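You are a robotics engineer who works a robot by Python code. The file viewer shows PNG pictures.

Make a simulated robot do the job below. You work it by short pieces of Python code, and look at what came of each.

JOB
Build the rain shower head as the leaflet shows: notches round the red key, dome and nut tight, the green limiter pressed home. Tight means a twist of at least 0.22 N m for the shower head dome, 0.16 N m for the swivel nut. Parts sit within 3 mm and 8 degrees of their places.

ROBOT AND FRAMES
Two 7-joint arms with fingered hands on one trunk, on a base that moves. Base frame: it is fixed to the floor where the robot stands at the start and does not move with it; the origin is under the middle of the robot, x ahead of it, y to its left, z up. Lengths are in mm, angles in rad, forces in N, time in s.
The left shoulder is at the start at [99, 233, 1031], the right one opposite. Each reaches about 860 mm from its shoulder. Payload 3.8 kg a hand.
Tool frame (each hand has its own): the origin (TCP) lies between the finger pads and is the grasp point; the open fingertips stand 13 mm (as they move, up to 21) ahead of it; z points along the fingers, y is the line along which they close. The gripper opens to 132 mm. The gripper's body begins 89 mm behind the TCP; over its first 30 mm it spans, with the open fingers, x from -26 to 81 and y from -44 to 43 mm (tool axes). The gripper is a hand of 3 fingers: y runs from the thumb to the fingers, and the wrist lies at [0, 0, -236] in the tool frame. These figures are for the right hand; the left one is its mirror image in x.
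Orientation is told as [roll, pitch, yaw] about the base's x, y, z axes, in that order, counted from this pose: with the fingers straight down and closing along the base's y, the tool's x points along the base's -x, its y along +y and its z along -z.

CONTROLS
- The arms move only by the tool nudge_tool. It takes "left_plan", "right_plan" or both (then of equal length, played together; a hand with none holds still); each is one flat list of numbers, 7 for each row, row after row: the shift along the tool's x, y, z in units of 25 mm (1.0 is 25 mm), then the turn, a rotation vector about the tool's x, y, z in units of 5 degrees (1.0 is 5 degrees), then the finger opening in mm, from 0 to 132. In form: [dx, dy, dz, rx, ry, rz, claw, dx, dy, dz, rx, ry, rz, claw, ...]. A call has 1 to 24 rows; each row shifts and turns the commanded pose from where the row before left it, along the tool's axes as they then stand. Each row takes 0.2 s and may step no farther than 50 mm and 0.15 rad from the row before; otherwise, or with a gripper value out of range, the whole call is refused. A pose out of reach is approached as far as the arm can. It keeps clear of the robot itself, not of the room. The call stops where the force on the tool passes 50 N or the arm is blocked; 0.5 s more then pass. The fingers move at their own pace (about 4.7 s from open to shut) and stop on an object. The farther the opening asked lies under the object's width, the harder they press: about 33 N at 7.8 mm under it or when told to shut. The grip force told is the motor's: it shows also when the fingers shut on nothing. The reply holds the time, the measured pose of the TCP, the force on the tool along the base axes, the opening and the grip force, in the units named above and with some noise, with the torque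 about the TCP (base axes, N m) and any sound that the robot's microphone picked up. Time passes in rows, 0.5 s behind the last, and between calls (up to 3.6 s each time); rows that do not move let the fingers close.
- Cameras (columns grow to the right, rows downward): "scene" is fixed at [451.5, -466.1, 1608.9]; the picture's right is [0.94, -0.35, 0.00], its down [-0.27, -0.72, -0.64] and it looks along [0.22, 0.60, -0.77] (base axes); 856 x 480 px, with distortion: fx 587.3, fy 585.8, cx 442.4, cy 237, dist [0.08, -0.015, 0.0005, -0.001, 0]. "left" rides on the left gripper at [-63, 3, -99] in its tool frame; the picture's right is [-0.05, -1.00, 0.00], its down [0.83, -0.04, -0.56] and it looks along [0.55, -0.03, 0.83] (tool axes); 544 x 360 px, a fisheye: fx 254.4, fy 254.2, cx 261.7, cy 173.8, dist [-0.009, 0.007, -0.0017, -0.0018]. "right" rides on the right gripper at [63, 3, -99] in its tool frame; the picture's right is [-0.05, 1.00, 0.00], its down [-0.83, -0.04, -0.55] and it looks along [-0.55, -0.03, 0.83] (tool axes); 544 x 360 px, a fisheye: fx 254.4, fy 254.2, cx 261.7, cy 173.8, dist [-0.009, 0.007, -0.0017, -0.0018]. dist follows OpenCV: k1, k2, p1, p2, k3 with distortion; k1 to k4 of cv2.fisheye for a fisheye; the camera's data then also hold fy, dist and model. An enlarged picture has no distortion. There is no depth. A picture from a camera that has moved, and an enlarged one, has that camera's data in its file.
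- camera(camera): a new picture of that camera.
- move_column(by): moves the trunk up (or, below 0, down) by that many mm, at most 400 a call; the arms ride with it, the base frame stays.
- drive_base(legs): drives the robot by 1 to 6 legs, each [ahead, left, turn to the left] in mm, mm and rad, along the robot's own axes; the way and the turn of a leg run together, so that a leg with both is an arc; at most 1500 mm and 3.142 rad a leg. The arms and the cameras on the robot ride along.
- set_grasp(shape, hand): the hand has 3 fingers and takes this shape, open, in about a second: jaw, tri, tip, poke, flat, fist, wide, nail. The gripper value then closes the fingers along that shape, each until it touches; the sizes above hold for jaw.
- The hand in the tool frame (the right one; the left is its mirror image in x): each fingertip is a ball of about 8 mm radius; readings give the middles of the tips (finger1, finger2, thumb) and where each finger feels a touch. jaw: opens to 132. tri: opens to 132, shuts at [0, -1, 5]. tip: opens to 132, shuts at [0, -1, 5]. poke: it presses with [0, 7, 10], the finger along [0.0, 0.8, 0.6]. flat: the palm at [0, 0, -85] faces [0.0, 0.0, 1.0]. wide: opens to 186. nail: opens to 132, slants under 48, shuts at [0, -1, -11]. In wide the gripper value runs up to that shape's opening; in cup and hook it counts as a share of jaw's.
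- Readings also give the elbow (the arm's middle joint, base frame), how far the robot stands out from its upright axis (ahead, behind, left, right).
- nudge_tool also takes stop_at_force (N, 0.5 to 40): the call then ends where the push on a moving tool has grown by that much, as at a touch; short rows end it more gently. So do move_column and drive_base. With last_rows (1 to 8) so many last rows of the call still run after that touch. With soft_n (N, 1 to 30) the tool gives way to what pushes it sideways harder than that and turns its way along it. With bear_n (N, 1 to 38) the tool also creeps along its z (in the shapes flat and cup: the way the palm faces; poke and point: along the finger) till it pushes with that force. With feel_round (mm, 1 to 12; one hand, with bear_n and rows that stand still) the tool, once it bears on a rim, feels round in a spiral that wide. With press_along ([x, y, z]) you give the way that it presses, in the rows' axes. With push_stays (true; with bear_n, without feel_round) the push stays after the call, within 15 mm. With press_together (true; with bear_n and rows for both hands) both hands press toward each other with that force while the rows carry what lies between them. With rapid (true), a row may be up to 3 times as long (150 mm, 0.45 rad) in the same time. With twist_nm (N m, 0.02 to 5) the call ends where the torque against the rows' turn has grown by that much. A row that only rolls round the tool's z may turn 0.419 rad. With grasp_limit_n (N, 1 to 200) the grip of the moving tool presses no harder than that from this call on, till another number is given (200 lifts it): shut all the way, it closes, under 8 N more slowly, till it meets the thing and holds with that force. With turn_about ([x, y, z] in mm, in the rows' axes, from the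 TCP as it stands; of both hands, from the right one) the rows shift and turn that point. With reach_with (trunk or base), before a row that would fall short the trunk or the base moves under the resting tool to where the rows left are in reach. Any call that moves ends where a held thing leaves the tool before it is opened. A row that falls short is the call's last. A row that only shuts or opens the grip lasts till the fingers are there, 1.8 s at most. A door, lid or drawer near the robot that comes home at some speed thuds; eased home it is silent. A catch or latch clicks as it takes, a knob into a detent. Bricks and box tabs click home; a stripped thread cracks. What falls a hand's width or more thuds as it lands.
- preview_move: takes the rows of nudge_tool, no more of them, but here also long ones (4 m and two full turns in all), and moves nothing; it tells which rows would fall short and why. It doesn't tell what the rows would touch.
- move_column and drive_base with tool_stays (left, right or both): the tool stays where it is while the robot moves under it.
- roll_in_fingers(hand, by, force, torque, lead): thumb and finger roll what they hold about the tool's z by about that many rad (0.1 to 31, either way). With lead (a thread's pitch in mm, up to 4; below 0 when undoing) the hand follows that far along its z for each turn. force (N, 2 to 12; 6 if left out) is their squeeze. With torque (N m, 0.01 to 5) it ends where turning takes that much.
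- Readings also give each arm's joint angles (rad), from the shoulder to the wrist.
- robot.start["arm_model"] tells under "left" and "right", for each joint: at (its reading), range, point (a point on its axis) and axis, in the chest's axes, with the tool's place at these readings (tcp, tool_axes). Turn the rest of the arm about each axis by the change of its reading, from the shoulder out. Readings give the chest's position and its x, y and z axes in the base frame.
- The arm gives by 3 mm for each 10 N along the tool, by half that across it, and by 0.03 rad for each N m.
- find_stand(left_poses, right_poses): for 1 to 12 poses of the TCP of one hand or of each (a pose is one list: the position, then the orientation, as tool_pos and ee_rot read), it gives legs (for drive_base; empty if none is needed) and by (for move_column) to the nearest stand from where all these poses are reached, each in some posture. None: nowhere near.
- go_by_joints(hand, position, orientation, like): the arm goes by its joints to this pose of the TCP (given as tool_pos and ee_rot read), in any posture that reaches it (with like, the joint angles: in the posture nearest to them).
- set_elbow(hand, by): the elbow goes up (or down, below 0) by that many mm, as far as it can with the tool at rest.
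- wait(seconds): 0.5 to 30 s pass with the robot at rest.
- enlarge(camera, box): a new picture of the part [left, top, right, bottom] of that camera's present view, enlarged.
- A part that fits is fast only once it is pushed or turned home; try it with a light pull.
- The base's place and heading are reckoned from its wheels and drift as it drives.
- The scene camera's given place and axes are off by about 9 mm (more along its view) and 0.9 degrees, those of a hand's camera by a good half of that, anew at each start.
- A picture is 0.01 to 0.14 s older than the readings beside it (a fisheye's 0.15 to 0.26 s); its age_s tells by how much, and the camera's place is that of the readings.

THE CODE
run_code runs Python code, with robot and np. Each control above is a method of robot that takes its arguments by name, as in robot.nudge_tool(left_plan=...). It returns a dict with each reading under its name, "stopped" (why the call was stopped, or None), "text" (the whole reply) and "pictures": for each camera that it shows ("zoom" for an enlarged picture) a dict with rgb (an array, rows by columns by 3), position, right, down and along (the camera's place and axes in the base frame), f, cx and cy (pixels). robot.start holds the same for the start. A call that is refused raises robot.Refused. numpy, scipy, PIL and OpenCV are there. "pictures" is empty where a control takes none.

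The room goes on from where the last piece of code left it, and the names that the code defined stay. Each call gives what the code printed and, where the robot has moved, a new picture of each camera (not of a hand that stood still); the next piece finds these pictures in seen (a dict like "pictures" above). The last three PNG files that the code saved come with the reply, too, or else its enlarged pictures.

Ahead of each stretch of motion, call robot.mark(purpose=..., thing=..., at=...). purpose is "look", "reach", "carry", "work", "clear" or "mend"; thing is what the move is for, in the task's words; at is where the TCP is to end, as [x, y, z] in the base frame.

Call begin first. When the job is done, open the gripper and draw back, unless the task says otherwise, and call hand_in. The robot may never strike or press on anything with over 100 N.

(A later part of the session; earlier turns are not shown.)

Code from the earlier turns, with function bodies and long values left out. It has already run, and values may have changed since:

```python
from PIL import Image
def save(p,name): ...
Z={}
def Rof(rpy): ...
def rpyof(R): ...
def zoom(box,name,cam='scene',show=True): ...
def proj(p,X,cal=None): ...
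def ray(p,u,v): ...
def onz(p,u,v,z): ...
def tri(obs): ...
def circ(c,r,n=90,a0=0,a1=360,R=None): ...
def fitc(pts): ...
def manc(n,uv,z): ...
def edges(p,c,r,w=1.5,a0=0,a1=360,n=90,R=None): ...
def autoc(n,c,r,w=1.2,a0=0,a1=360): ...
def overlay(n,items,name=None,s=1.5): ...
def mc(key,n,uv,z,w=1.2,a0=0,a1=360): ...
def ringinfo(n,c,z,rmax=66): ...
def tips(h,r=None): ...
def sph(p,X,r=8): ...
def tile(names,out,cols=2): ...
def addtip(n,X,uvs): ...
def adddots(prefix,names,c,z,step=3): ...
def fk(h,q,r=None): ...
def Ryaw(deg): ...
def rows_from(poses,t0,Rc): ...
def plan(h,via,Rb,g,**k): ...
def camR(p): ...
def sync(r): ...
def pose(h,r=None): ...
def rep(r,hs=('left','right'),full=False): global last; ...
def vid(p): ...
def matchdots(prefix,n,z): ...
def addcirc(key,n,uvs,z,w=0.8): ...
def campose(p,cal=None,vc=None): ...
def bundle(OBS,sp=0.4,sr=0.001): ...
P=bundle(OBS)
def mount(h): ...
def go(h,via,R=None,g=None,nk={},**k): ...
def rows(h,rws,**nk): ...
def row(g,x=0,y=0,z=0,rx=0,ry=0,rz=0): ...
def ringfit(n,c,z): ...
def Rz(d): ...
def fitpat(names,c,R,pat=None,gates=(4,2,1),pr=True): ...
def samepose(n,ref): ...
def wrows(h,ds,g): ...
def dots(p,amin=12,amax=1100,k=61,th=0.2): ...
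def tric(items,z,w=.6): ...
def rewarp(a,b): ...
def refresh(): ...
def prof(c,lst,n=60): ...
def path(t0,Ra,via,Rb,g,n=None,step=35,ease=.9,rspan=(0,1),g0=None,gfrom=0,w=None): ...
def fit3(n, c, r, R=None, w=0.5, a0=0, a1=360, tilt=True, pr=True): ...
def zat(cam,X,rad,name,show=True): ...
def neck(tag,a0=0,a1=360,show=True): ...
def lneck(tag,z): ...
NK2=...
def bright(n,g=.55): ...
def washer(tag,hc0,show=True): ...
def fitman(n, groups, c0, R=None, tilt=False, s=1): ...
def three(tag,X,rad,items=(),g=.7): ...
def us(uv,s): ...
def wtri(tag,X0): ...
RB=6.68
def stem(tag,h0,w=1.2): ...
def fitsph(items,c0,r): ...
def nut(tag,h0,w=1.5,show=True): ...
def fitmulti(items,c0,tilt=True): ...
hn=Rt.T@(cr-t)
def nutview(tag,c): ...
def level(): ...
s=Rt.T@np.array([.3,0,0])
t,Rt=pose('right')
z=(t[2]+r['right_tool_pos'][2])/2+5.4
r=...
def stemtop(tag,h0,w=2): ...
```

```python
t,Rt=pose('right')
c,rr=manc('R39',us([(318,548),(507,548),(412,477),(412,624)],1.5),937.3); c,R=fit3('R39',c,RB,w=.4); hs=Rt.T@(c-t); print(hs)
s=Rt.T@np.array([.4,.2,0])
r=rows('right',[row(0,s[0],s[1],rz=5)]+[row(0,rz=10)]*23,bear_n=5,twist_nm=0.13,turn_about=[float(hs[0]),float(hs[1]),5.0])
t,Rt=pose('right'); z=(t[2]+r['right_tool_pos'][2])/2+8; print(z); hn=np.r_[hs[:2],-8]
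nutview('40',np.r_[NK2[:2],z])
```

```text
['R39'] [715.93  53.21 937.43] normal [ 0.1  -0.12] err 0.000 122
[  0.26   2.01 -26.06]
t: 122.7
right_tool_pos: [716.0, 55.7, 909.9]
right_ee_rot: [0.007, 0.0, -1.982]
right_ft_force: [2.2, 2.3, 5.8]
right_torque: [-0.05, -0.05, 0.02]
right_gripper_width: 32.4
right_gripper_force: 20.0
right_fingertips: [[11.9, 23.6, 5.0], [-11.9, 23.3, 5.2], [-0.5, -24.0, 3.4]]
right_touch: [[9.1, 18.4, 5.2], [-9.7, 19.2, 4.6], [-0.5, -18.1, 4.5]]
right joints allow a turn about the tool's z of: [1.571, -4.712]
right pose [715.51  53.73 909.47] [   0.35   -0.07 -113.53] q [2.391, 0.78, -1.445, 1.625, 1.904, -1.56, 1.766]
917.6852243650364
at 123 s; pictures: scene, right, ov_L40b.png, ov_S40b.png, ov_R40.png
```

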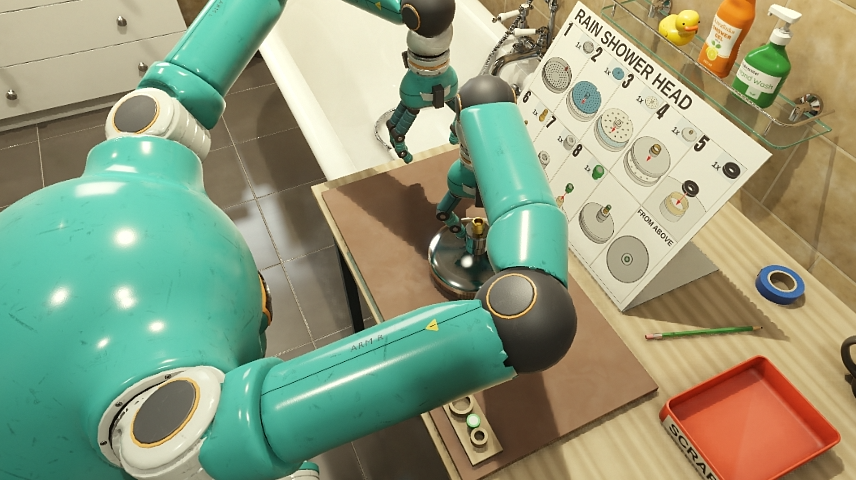

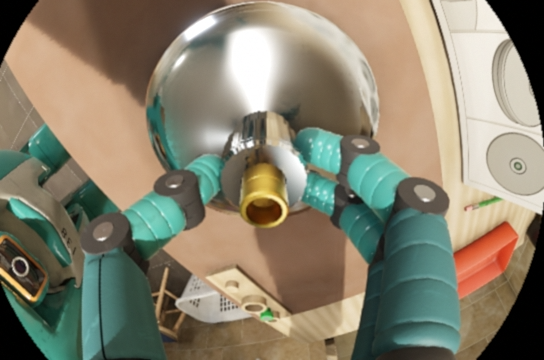

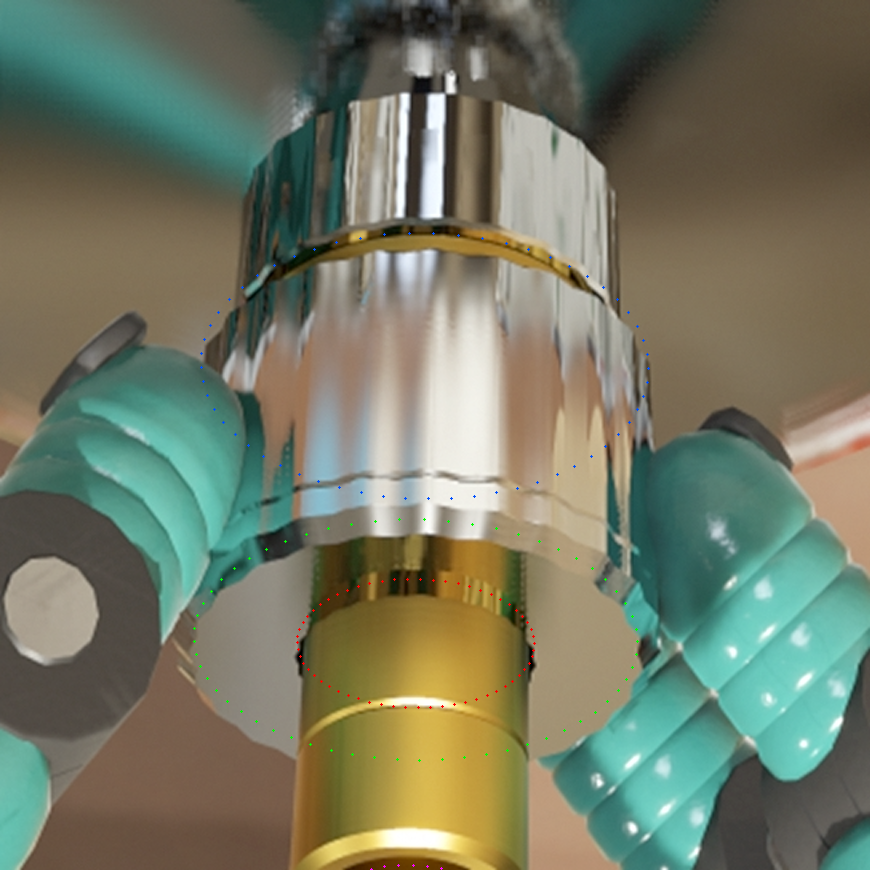

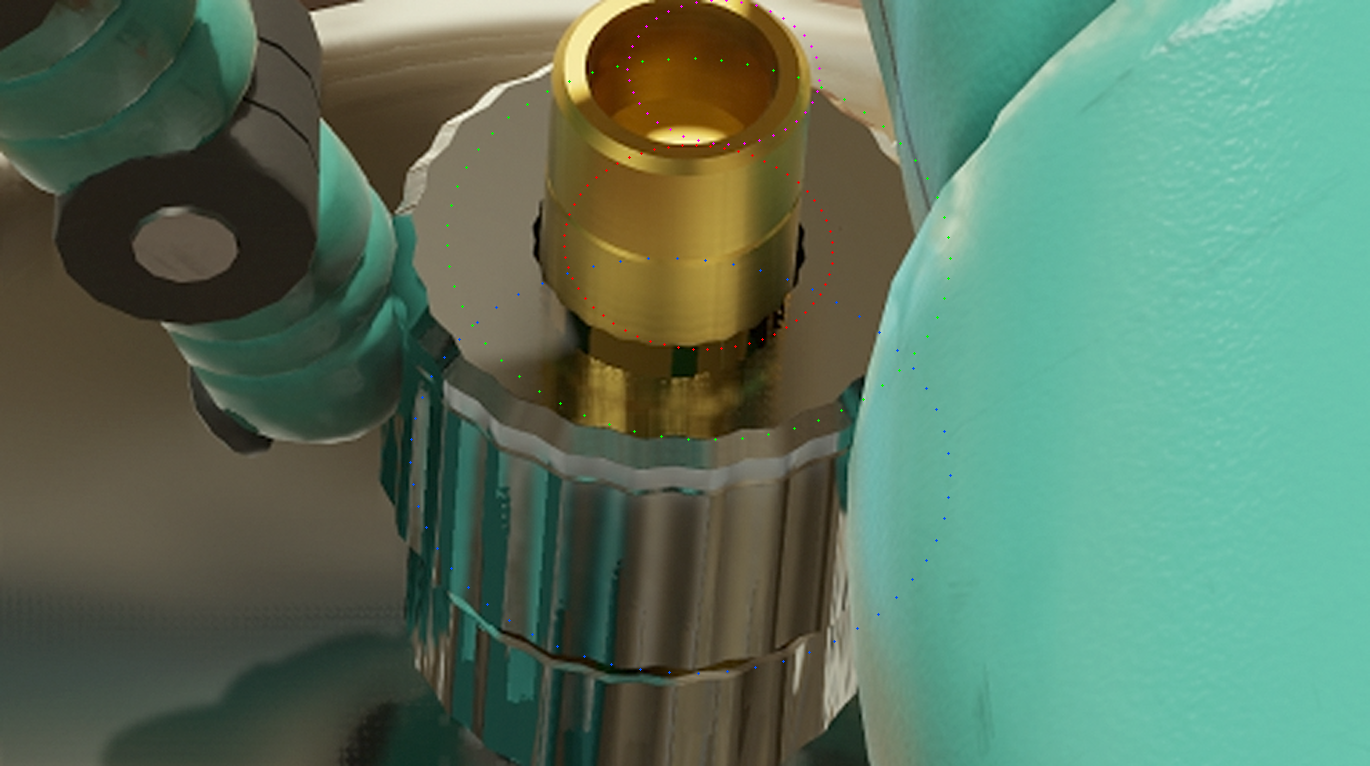

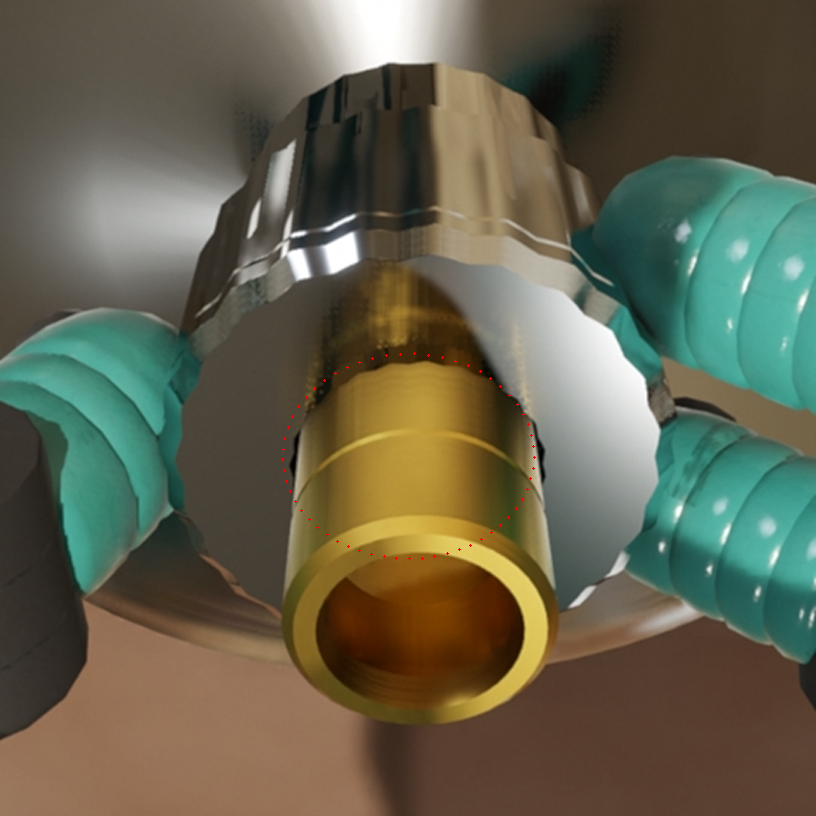

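```python
print([Z[k]['position'] for k in ['L22','L32','L37','L38','L40']])
t,Rt=pose('right'); s=Rt.T@np.array([.3,.3,0])
r=rows('right',[row(0,s[0],s[1],rz=7)]+[row(0,rz=10)]*5+[row(0,rz=4)],bear_n=5,twist_nm=0.13,turn_about=[0.1,2.3,5.0])
```

```text
[array([ 700.65,  291.75, 1043.8 ]), array([ 700.65,  291.85, 1043.8 ]), array([ 700.85,  291.85, 1043.7 ]), array([ 702.85,  290.55, 1043.5 ]), array([ 702.95,  290.95, 1043.5 ])]
t: 124.5
right_tool_pos: [717.0, 55.7, 909.3]
right_ee_rot: [0.0, 0.003, -3.045]
right_ft_force: [0.9, 0.3, 2.9]
right_torque: [-0.02, 0.04, 0.06]
right_gripper_width: 32.4
right_gripper_force: 19.7
right_fingertips: [[11.9, 23.6, 5.0], [-11.9, 23.3, 5.2], [-0.3, -23.6, 4.1]]
right_touch: [[9.1, 19.2, 4.6], [-8.1, 18.7, 6.0], [0.0, -18.6, 3.3]]
right joints allow a turn about the tool's z of: [0.175, -5.76]
right pose [716.28  54.4  910.75] [  -0.01    0.05 -174.38] q [2.44, 0.78, -1.517, 1.616, 1.95, -1.513, 2.805]
at 125 s; pictures: scene, right
```

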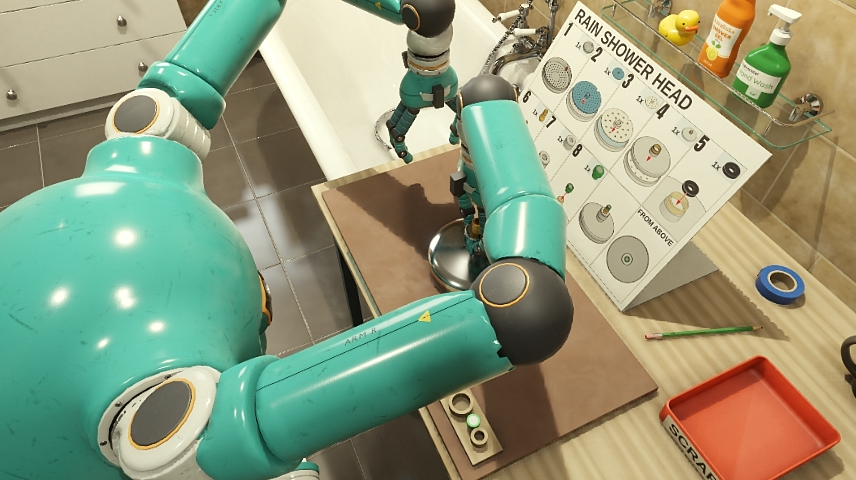

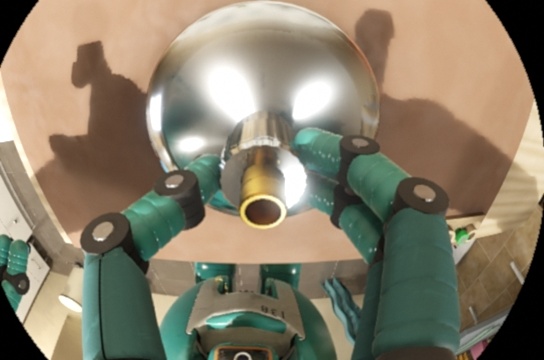

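```python
r=rows('right',[row(47),row(47,0,0.2,-2,rz=-8)]+[row(47,rz=-23)]*12+[row(44,rz=-10),row(0),row(0)],turn_about=[0.1,2.1,5.])
t,Rt=pose('right'); hs=stemtop('R41',np.array([0.1,2.1,(t[2]+r['right_tool_pos'][2])/2-937.5]),1.2)
```

```text
t: 130.2
right_tool_pos: [717.8, 53.8, 910.4]
right_ee_rot: [-0.004, 0.004, 2.084]
right_ft_force: [-0.1, 0.0, -0.8]
right_mean force: [0.38, -0.44, 0.02]
right_torque: [-0.01, 0.04, -0.01]
right_gripper_width: 33.2
right_gripper_force: 14.3
right_fingertips: [[11.3, 24.0, 5.3], [-12.5, 25.1, 5.5], [-0.3, -23.6, 4.1]]
right_touch: [[8.0, 18.8, 5.4], [-8.3, 20.1, 5.5], [-1.0, -16.9, 3.3]]
right joints allow a turn about the tool's z of: [5.585, -0.698]
right pose [719.06  52.43 909.44] [ -0.08   0.17 119.41] q [2.176, 0.719, -1.131, 1.607, 1.716, -1.784, -2.258]
['R41'] [716.04  51.96 937.45] normal [ 0.16 -0.15] err 0.001 122
in hand [ -0.99   2.83 -28.01]
at 130 s; pictures: scene, right, ov_R41.png
```

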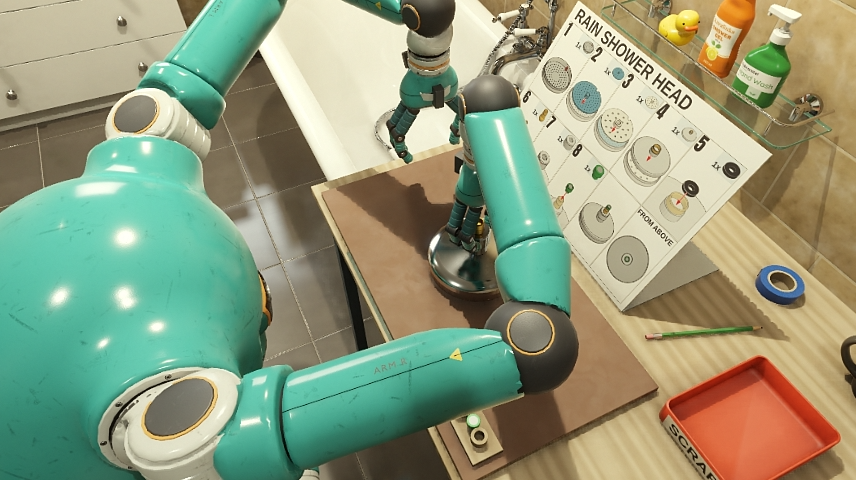

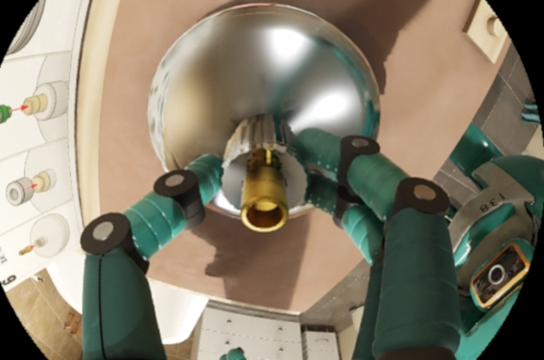

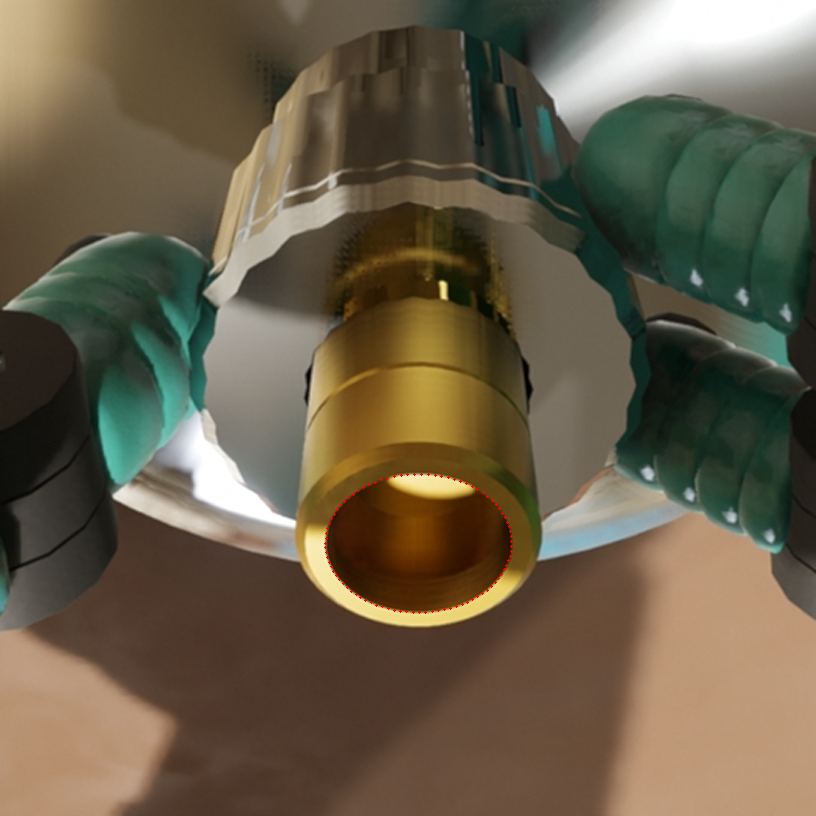

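```python
TA=[float(hs[0]),float(hs[1]),5.0]
r=rows('right',[row(0,rz=5)]+[row(0,rz=10)]*23,bear_n=6,twist_nm=0.12,turn_about=TA)
hn=np.r_[hs[:2],-9]; nutview('42',np.array([716.4,54.2,918]))
```

```text
t: 135.5
right_tool_pos: [714.3, 56.3, 908.4]
right_ee_rot: [0.007, 0.006, -2.02]
right_ft_force: [4.1, 1.8, 6.0]
right_torque: [-0.02, -0.03, 0.06]
right_gripper_width: 33.6
right_gripper_force: 20.5
right_fingertips: [[11.3, 24.0, 5.3], [-12.5, 25.1, 5.5], [0.1, -22.4, 2.4]]
right_touch: [[7.6, 19.6, 4.8], [-10.7, 19.6, 3.3], [-0.8, -16.9, 2.4]]
right joints allow a turn about the tool's z of: [1.222, -4.887]
right pose [714.87  55.78 908.26] [   0.48    0.22 -115.75] q [2.234, 0.744, -1.222, 1.628, 1.768, -1.709, 1.852]
at 135 s; pictures: scene, right, ov_L42b.png, ov_S42b.png, ov_R42.png
```

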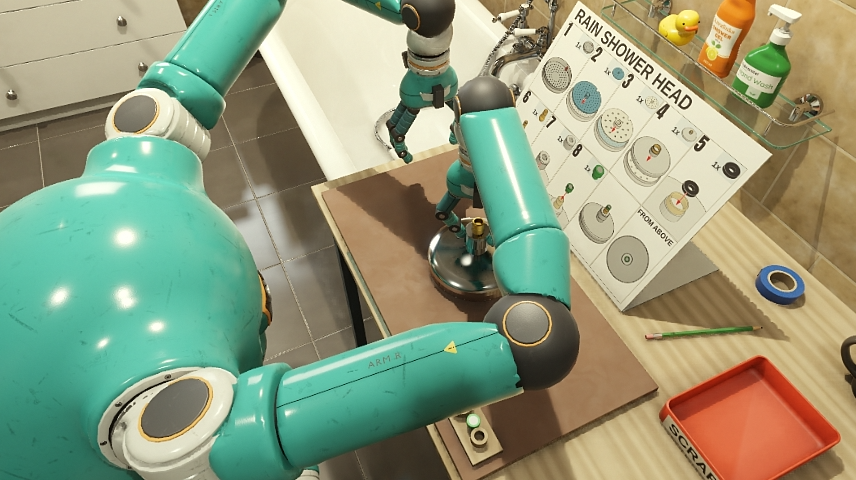

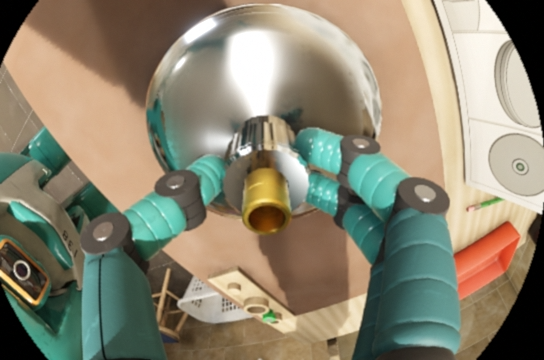

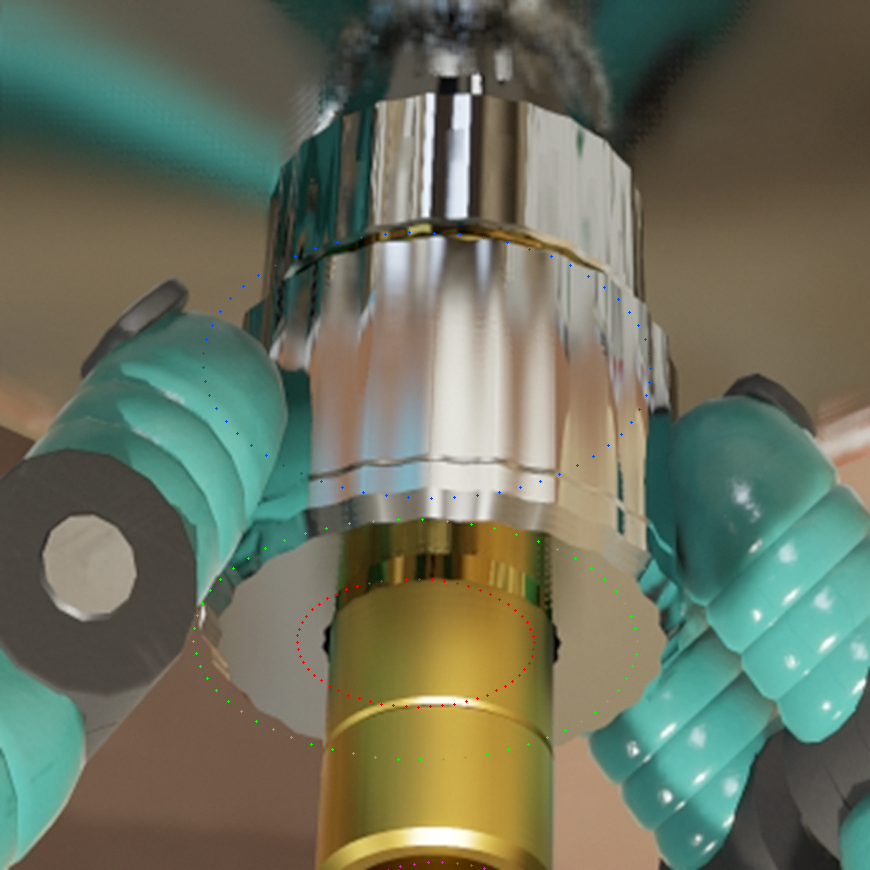

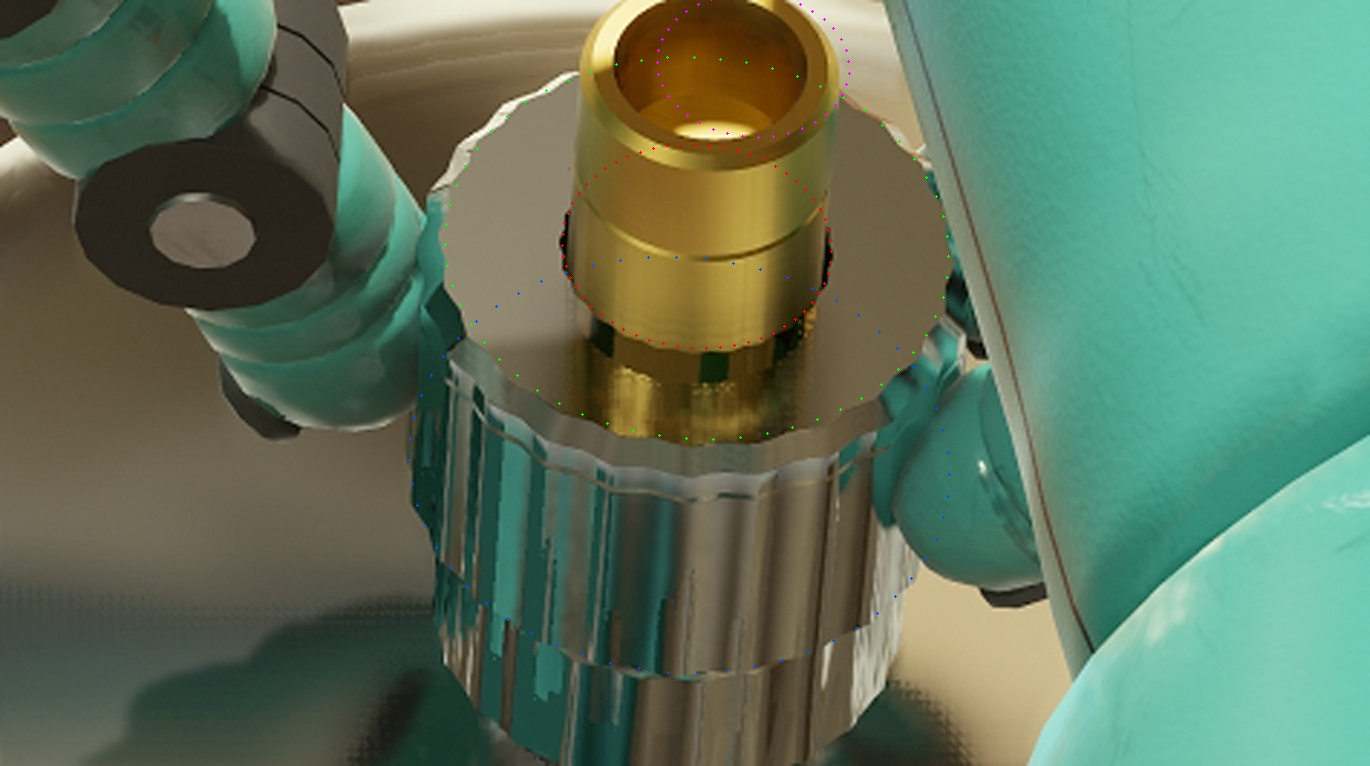

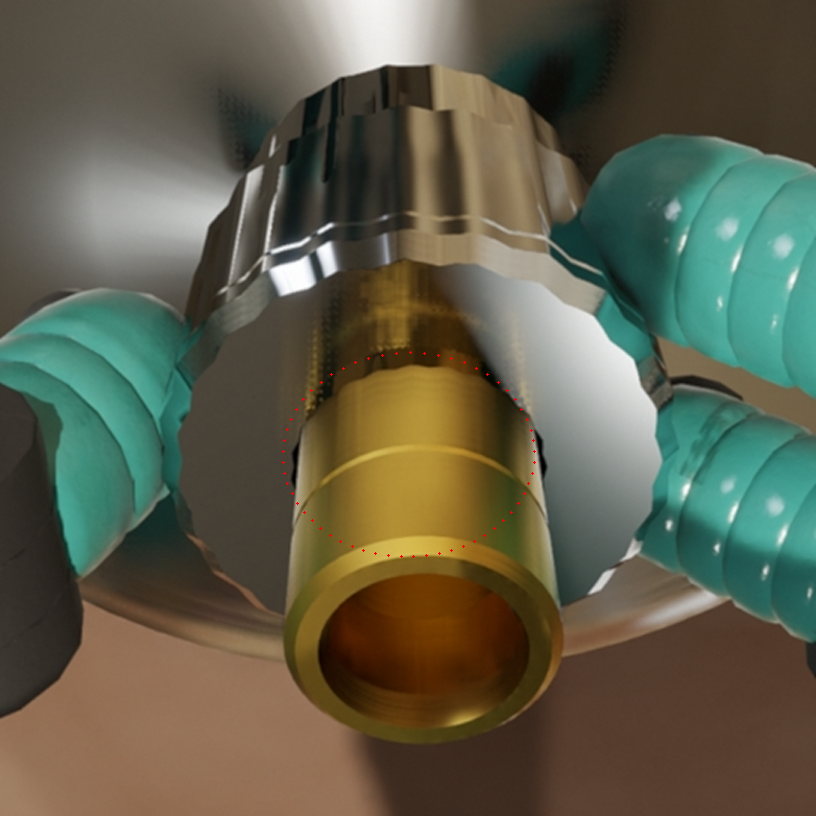

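```python
t,Rt=pose('right'); s=Rt.T@np.array([.6,.3,0])
r=rows('right',[row(0,s[0],s[1],rz=7)]+[row(0,rz=9)]*5+[row(0,rz=4)],bear_n=6,twist_nm=0.10,turn_about=[-.8,3.2,5.0])
print(r['stopped'])
if not r['stopped']:
    r=rows('right',[row(47),row(47,-.5,1.0,-2.5,rz=-8)]+[row(47,rz=-23)]*11+[row(44,rz=-10),row(0),row(0)],turn_about=[-0.2,2.2,5.])
    t,Rt=pose('right'); hs=stemtop('R43',np.array([-.3,2.3,(t[2]+r['right_tool_pos'][2])/2-937.5]),1.2)
```

```text
t: 137.3
right_tool_pos: [717.5, 57.4, 907.3]
right_ee_rot: [0.001, 0.002, -2.991]
right_ft_force: [0.8, -1.5, 6.0]
right_torque: [-0.13, -0.03, 0.06]
right_gripper_width: 33.6
right_gripper_force: 19.8
right_fingertips: [[11.5, 22.6, 4.7], [-12.2, 24.8, 4.1], [0.1, -22.4, 2.4]]
right_touch: [[7.9, 19.4, 5.4], [-10.0, 20.2, 4.3], [-1.0, -16.8, 2.5]]
right joints allow a turn about the tool's z of: [0.175, -5.76]
right pose [716.69  56.67 908.04] [   0.04    0.16 -171.55] q [2.258, 0.744, -1.258, 1.609, 1.791, -1.688, 2.806]
None
t: 143.0
right_tool_pos: [718.7, 53.9, 907.3]
right_ee_rot: [0.004, 0.0, 1.729]
right_ft_force: [-0.8, -1.2, 0.1]
right_mean force: [-1.39, -0.3, 0.27]
right_torque: [0.0, 0.01, 0.0]
right_gripper_width: 33.3
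right_gripper_force: 16.9
right_fingertips: [[11.8, 23.6, 4.8], [-12.1, 24.4, 5.8], [-0.2, -24.6, 3.3]]
right_touch: [[8.6, 18.9, 4.7], [-9.4, 19.1, 5.3], [-0.7, -17.8, 2.7]]
right joints allow a turn about the tool's z of: [5.236, -1.047]
right pose [718.54  53.04 908.13] [ 0.26 -0.12 99.15] q [2.157, 0.714, -1.115, 1.606, 1.707, -1.792, -1.906]
['R43'] [715.54  52.98 938.78] normal [ 0.37 -0.09] err 0.001 122
in hand [ -0.47   3.11 -30.64]
at 143 s; pictures: scene, right, ov_R43.png
```

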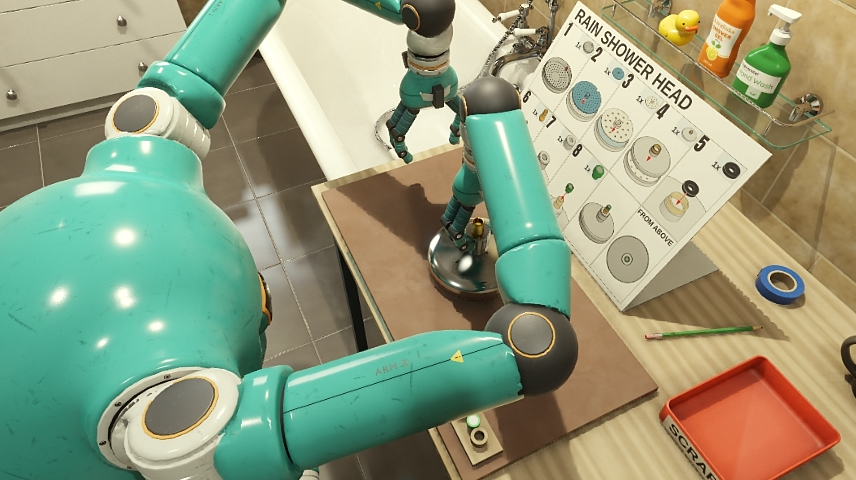

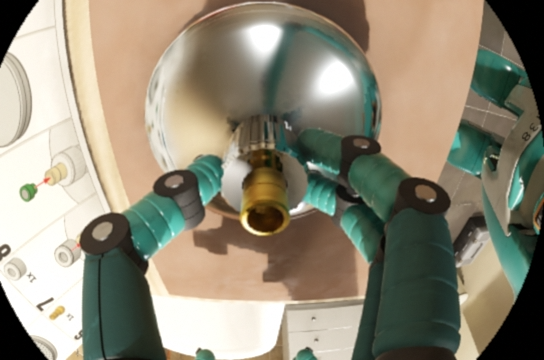

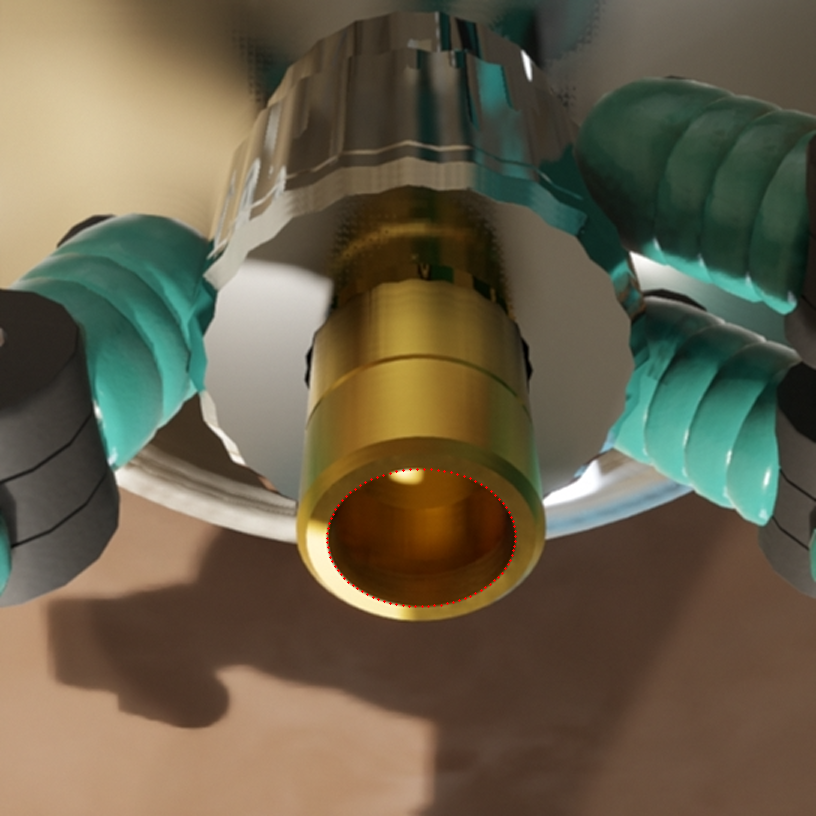

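```python
TA=[float(hs[0]),float(hs[1]),5.0]
r=rows('right',[row(0,rz=5)]+[row(0,rz=9)]*23,bear_n=6,twist_nm=0.13,turn_about=TA)
hn=np.r_[hs[:2],-10.5]; nutview('44',np.array([716.4,54.2,917]))
```

```text
t: 148.2
right_tool_pos: [714.0, 54.5, 906.2]
right_ee_rot: [0.01, 0.005, -1.664]
right_ft_force: [1.6, -0.6, 1.7]
right_torque: [-0.03, -0.03, -0.17]
right_gripper_width: 32.5
right_gripper_force: 20.2
right_fingertips: [[11.8, 23.6, 4.8], [-12.1, 24.4, 5.8], [-0.3, -23.4, 2.9]]
right_touch: [[8.3, 20.0, 5.2], [-8.8, 20.1, 5.2], [-0.8, -17.2, 2.8]]
right joints allow a turn about the tool's z of: [1.571, -4.363]
stopped in row 24 (right hand): the torque grew by the amount asked; the commanded pose is now the measured one
right pose [714.92  54.75 905.58] [  0.48   0.2  -95.37] q [2.19, 0.733, -1.168, 1.634, 1.733, -1.745, 1.506]
at 148 s; pictures: scene, right, ov_L44b.png, ov_S44b.png, ov_R44.png
```

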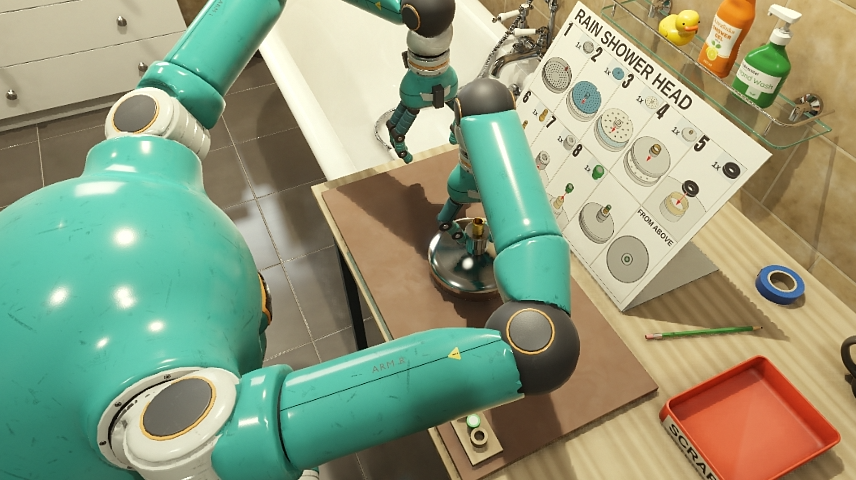

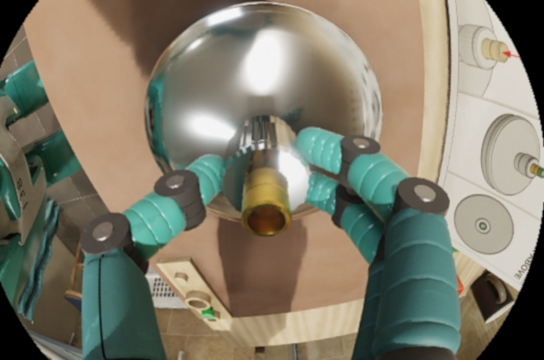

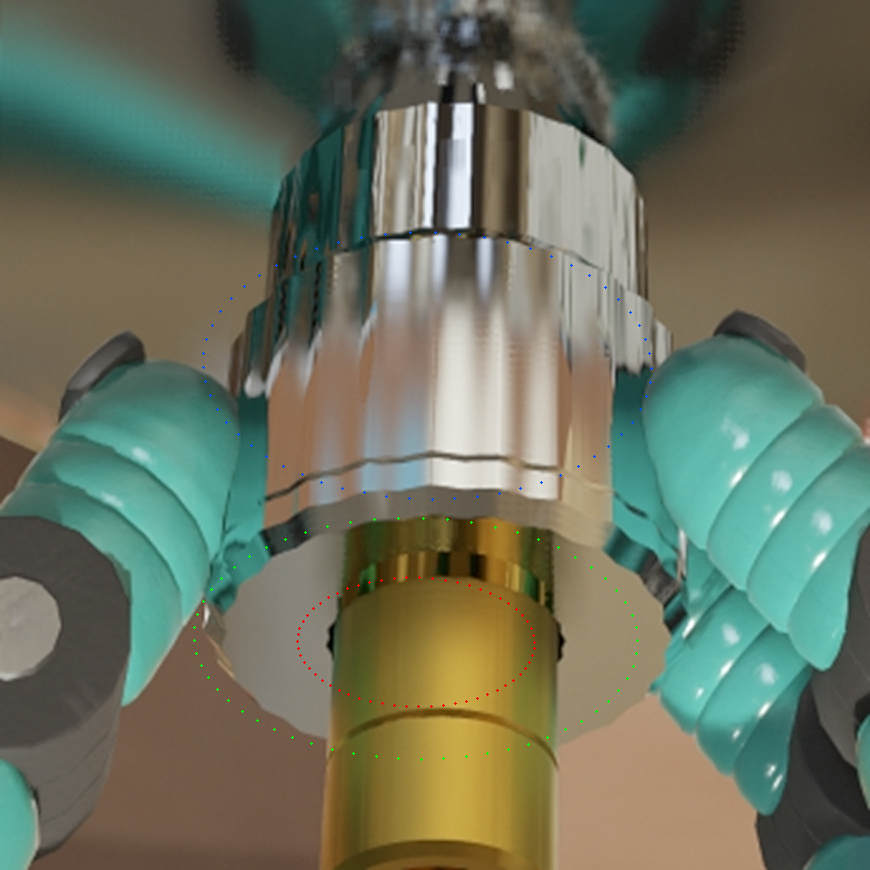

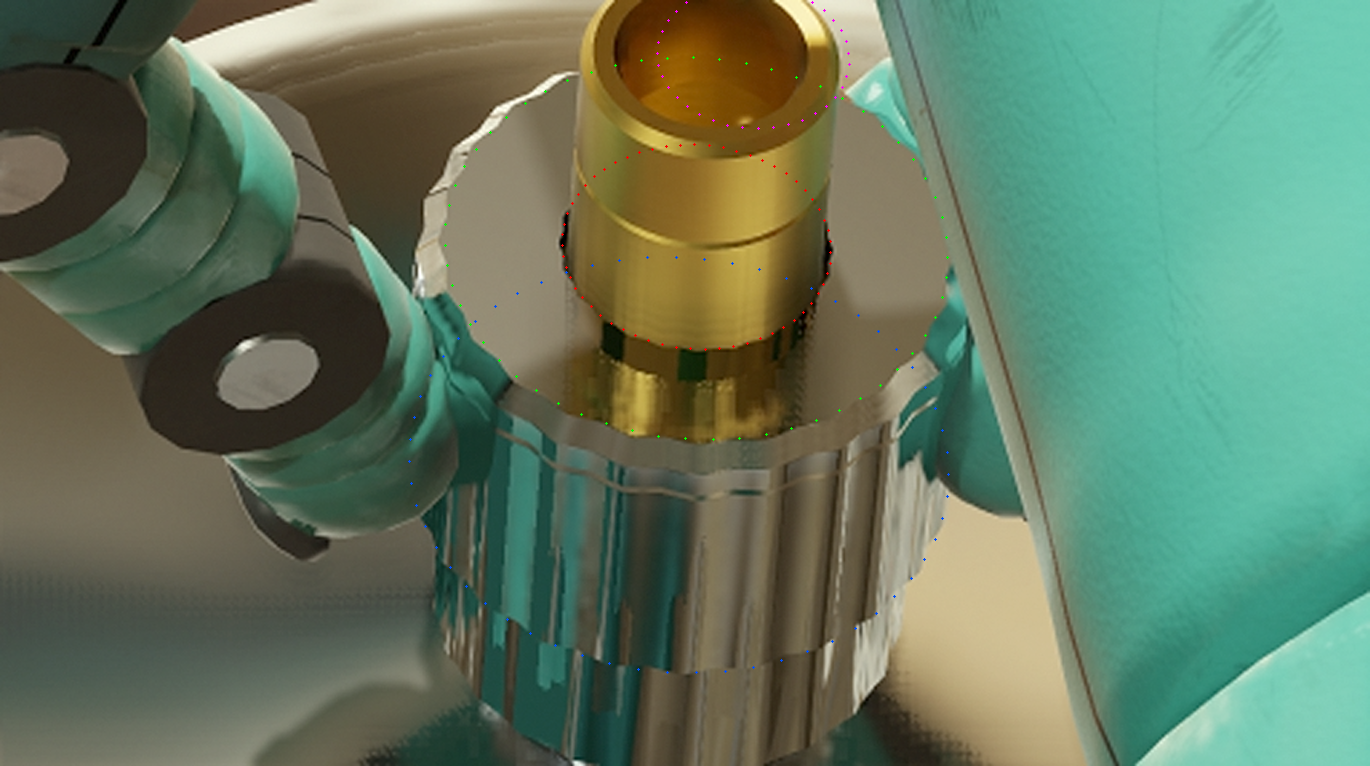

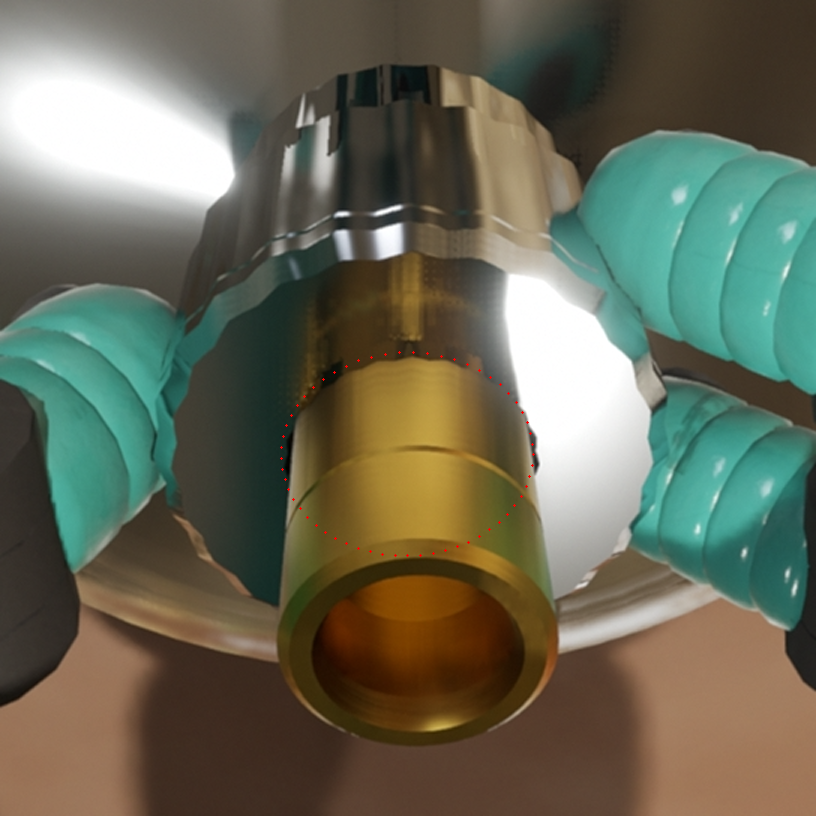

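```python
r=rows('right',[row(0,rz=1.5)]*2+[row(0,rz=1.1)]*7,bear_n=10,twist_nm=0.50,turn_about=TA)
```

```text
t: 151.1
right_tool_pos: [715.2, 56.1, 905.0]
right_ee_rot: [0.01, 0.008, -1.843]
right_ft_force: [2.0, -0.1, 9.9]
right_torque: [-0.05, -0.1, 0.26]
right_gripper_width: 33.3
right_gripper_force: 20.0
right_fingertips: [[12.2, 23.2, 3.9], [-12.2, 25.3, 5.0], [-0.3, -23.4, 2.9]]
right_touch: [[8.8, 17.9, 3.4], [-9.4, 19.8, 4.9], [-0.3, -17.1, 3.1]]
right joints allow a turn about the tool's z of: [1.222, -4.712]
right pose [715.83  54.32 905.79] [   0.58    0.37 -105.62] q [2.19, 0.73, -1.173, 1.632, 1.73, -1.738, 1.682]
at 151 s; pictures: scene, right
```

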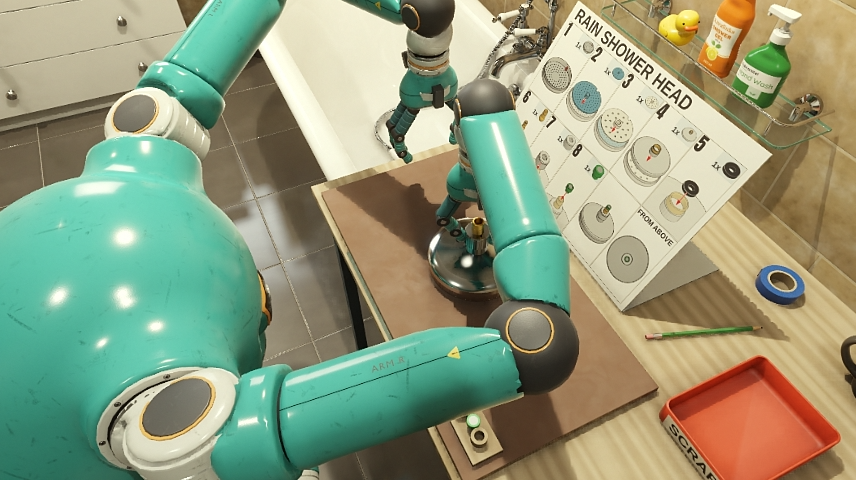

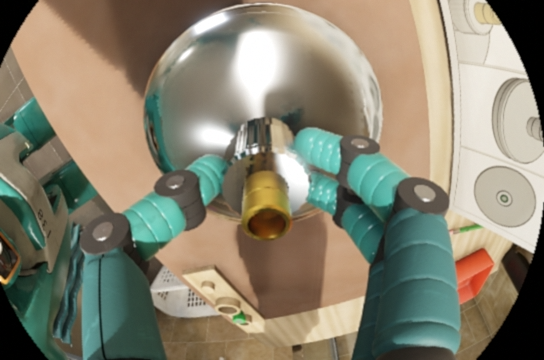

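```python
zat('left',[716.4,54.2,903],36,'L45',False); w=rewarp(Z['L44'],Z['L45'])
Image.fromarray(np.hstack([w,Z['L45']['rgb'].astype('uint8')])).save('cmp.png')
LM=P['lim'].copy(); CU=P['cup'].copy()
BCU=tric([('R28',us([(231,385),(617,385),(425,205),(290,255),(560,255)],1.6)),('c0',[(316,360),(489,357),(402,438),(340,415),(465,413)])],853,w=.5)
it=[circ(LM,5.95,40),circ(LM-[0,0,1],8.5,50),circ(LM-[0,0,10],8.5,50),circ(CU,11,60),circ(BCU,16.5,70),circ(np.r_[LM[:2],841.3],6.4,40)]
for n in ['R2s','R28g','r1']: overlay(n,it,s=1.5)
overlay('g',it,s=.95)
tile(['ov_R2s','ov_R28g','ov_r1','ov_g'],'t1')
```

```text
R28 [ 600.07 -165.48  853.  ] dia 33.04 err 0.02
  c0 [ 600.77 -164.06  853.  ] dia 33.15 err 0.07
tri [ 600.11 -164.78  854.77] [array([2. , 0.9]), array([-1.4,  0.5])]
at 151 s; pictures: cmp.png, t1.png
```

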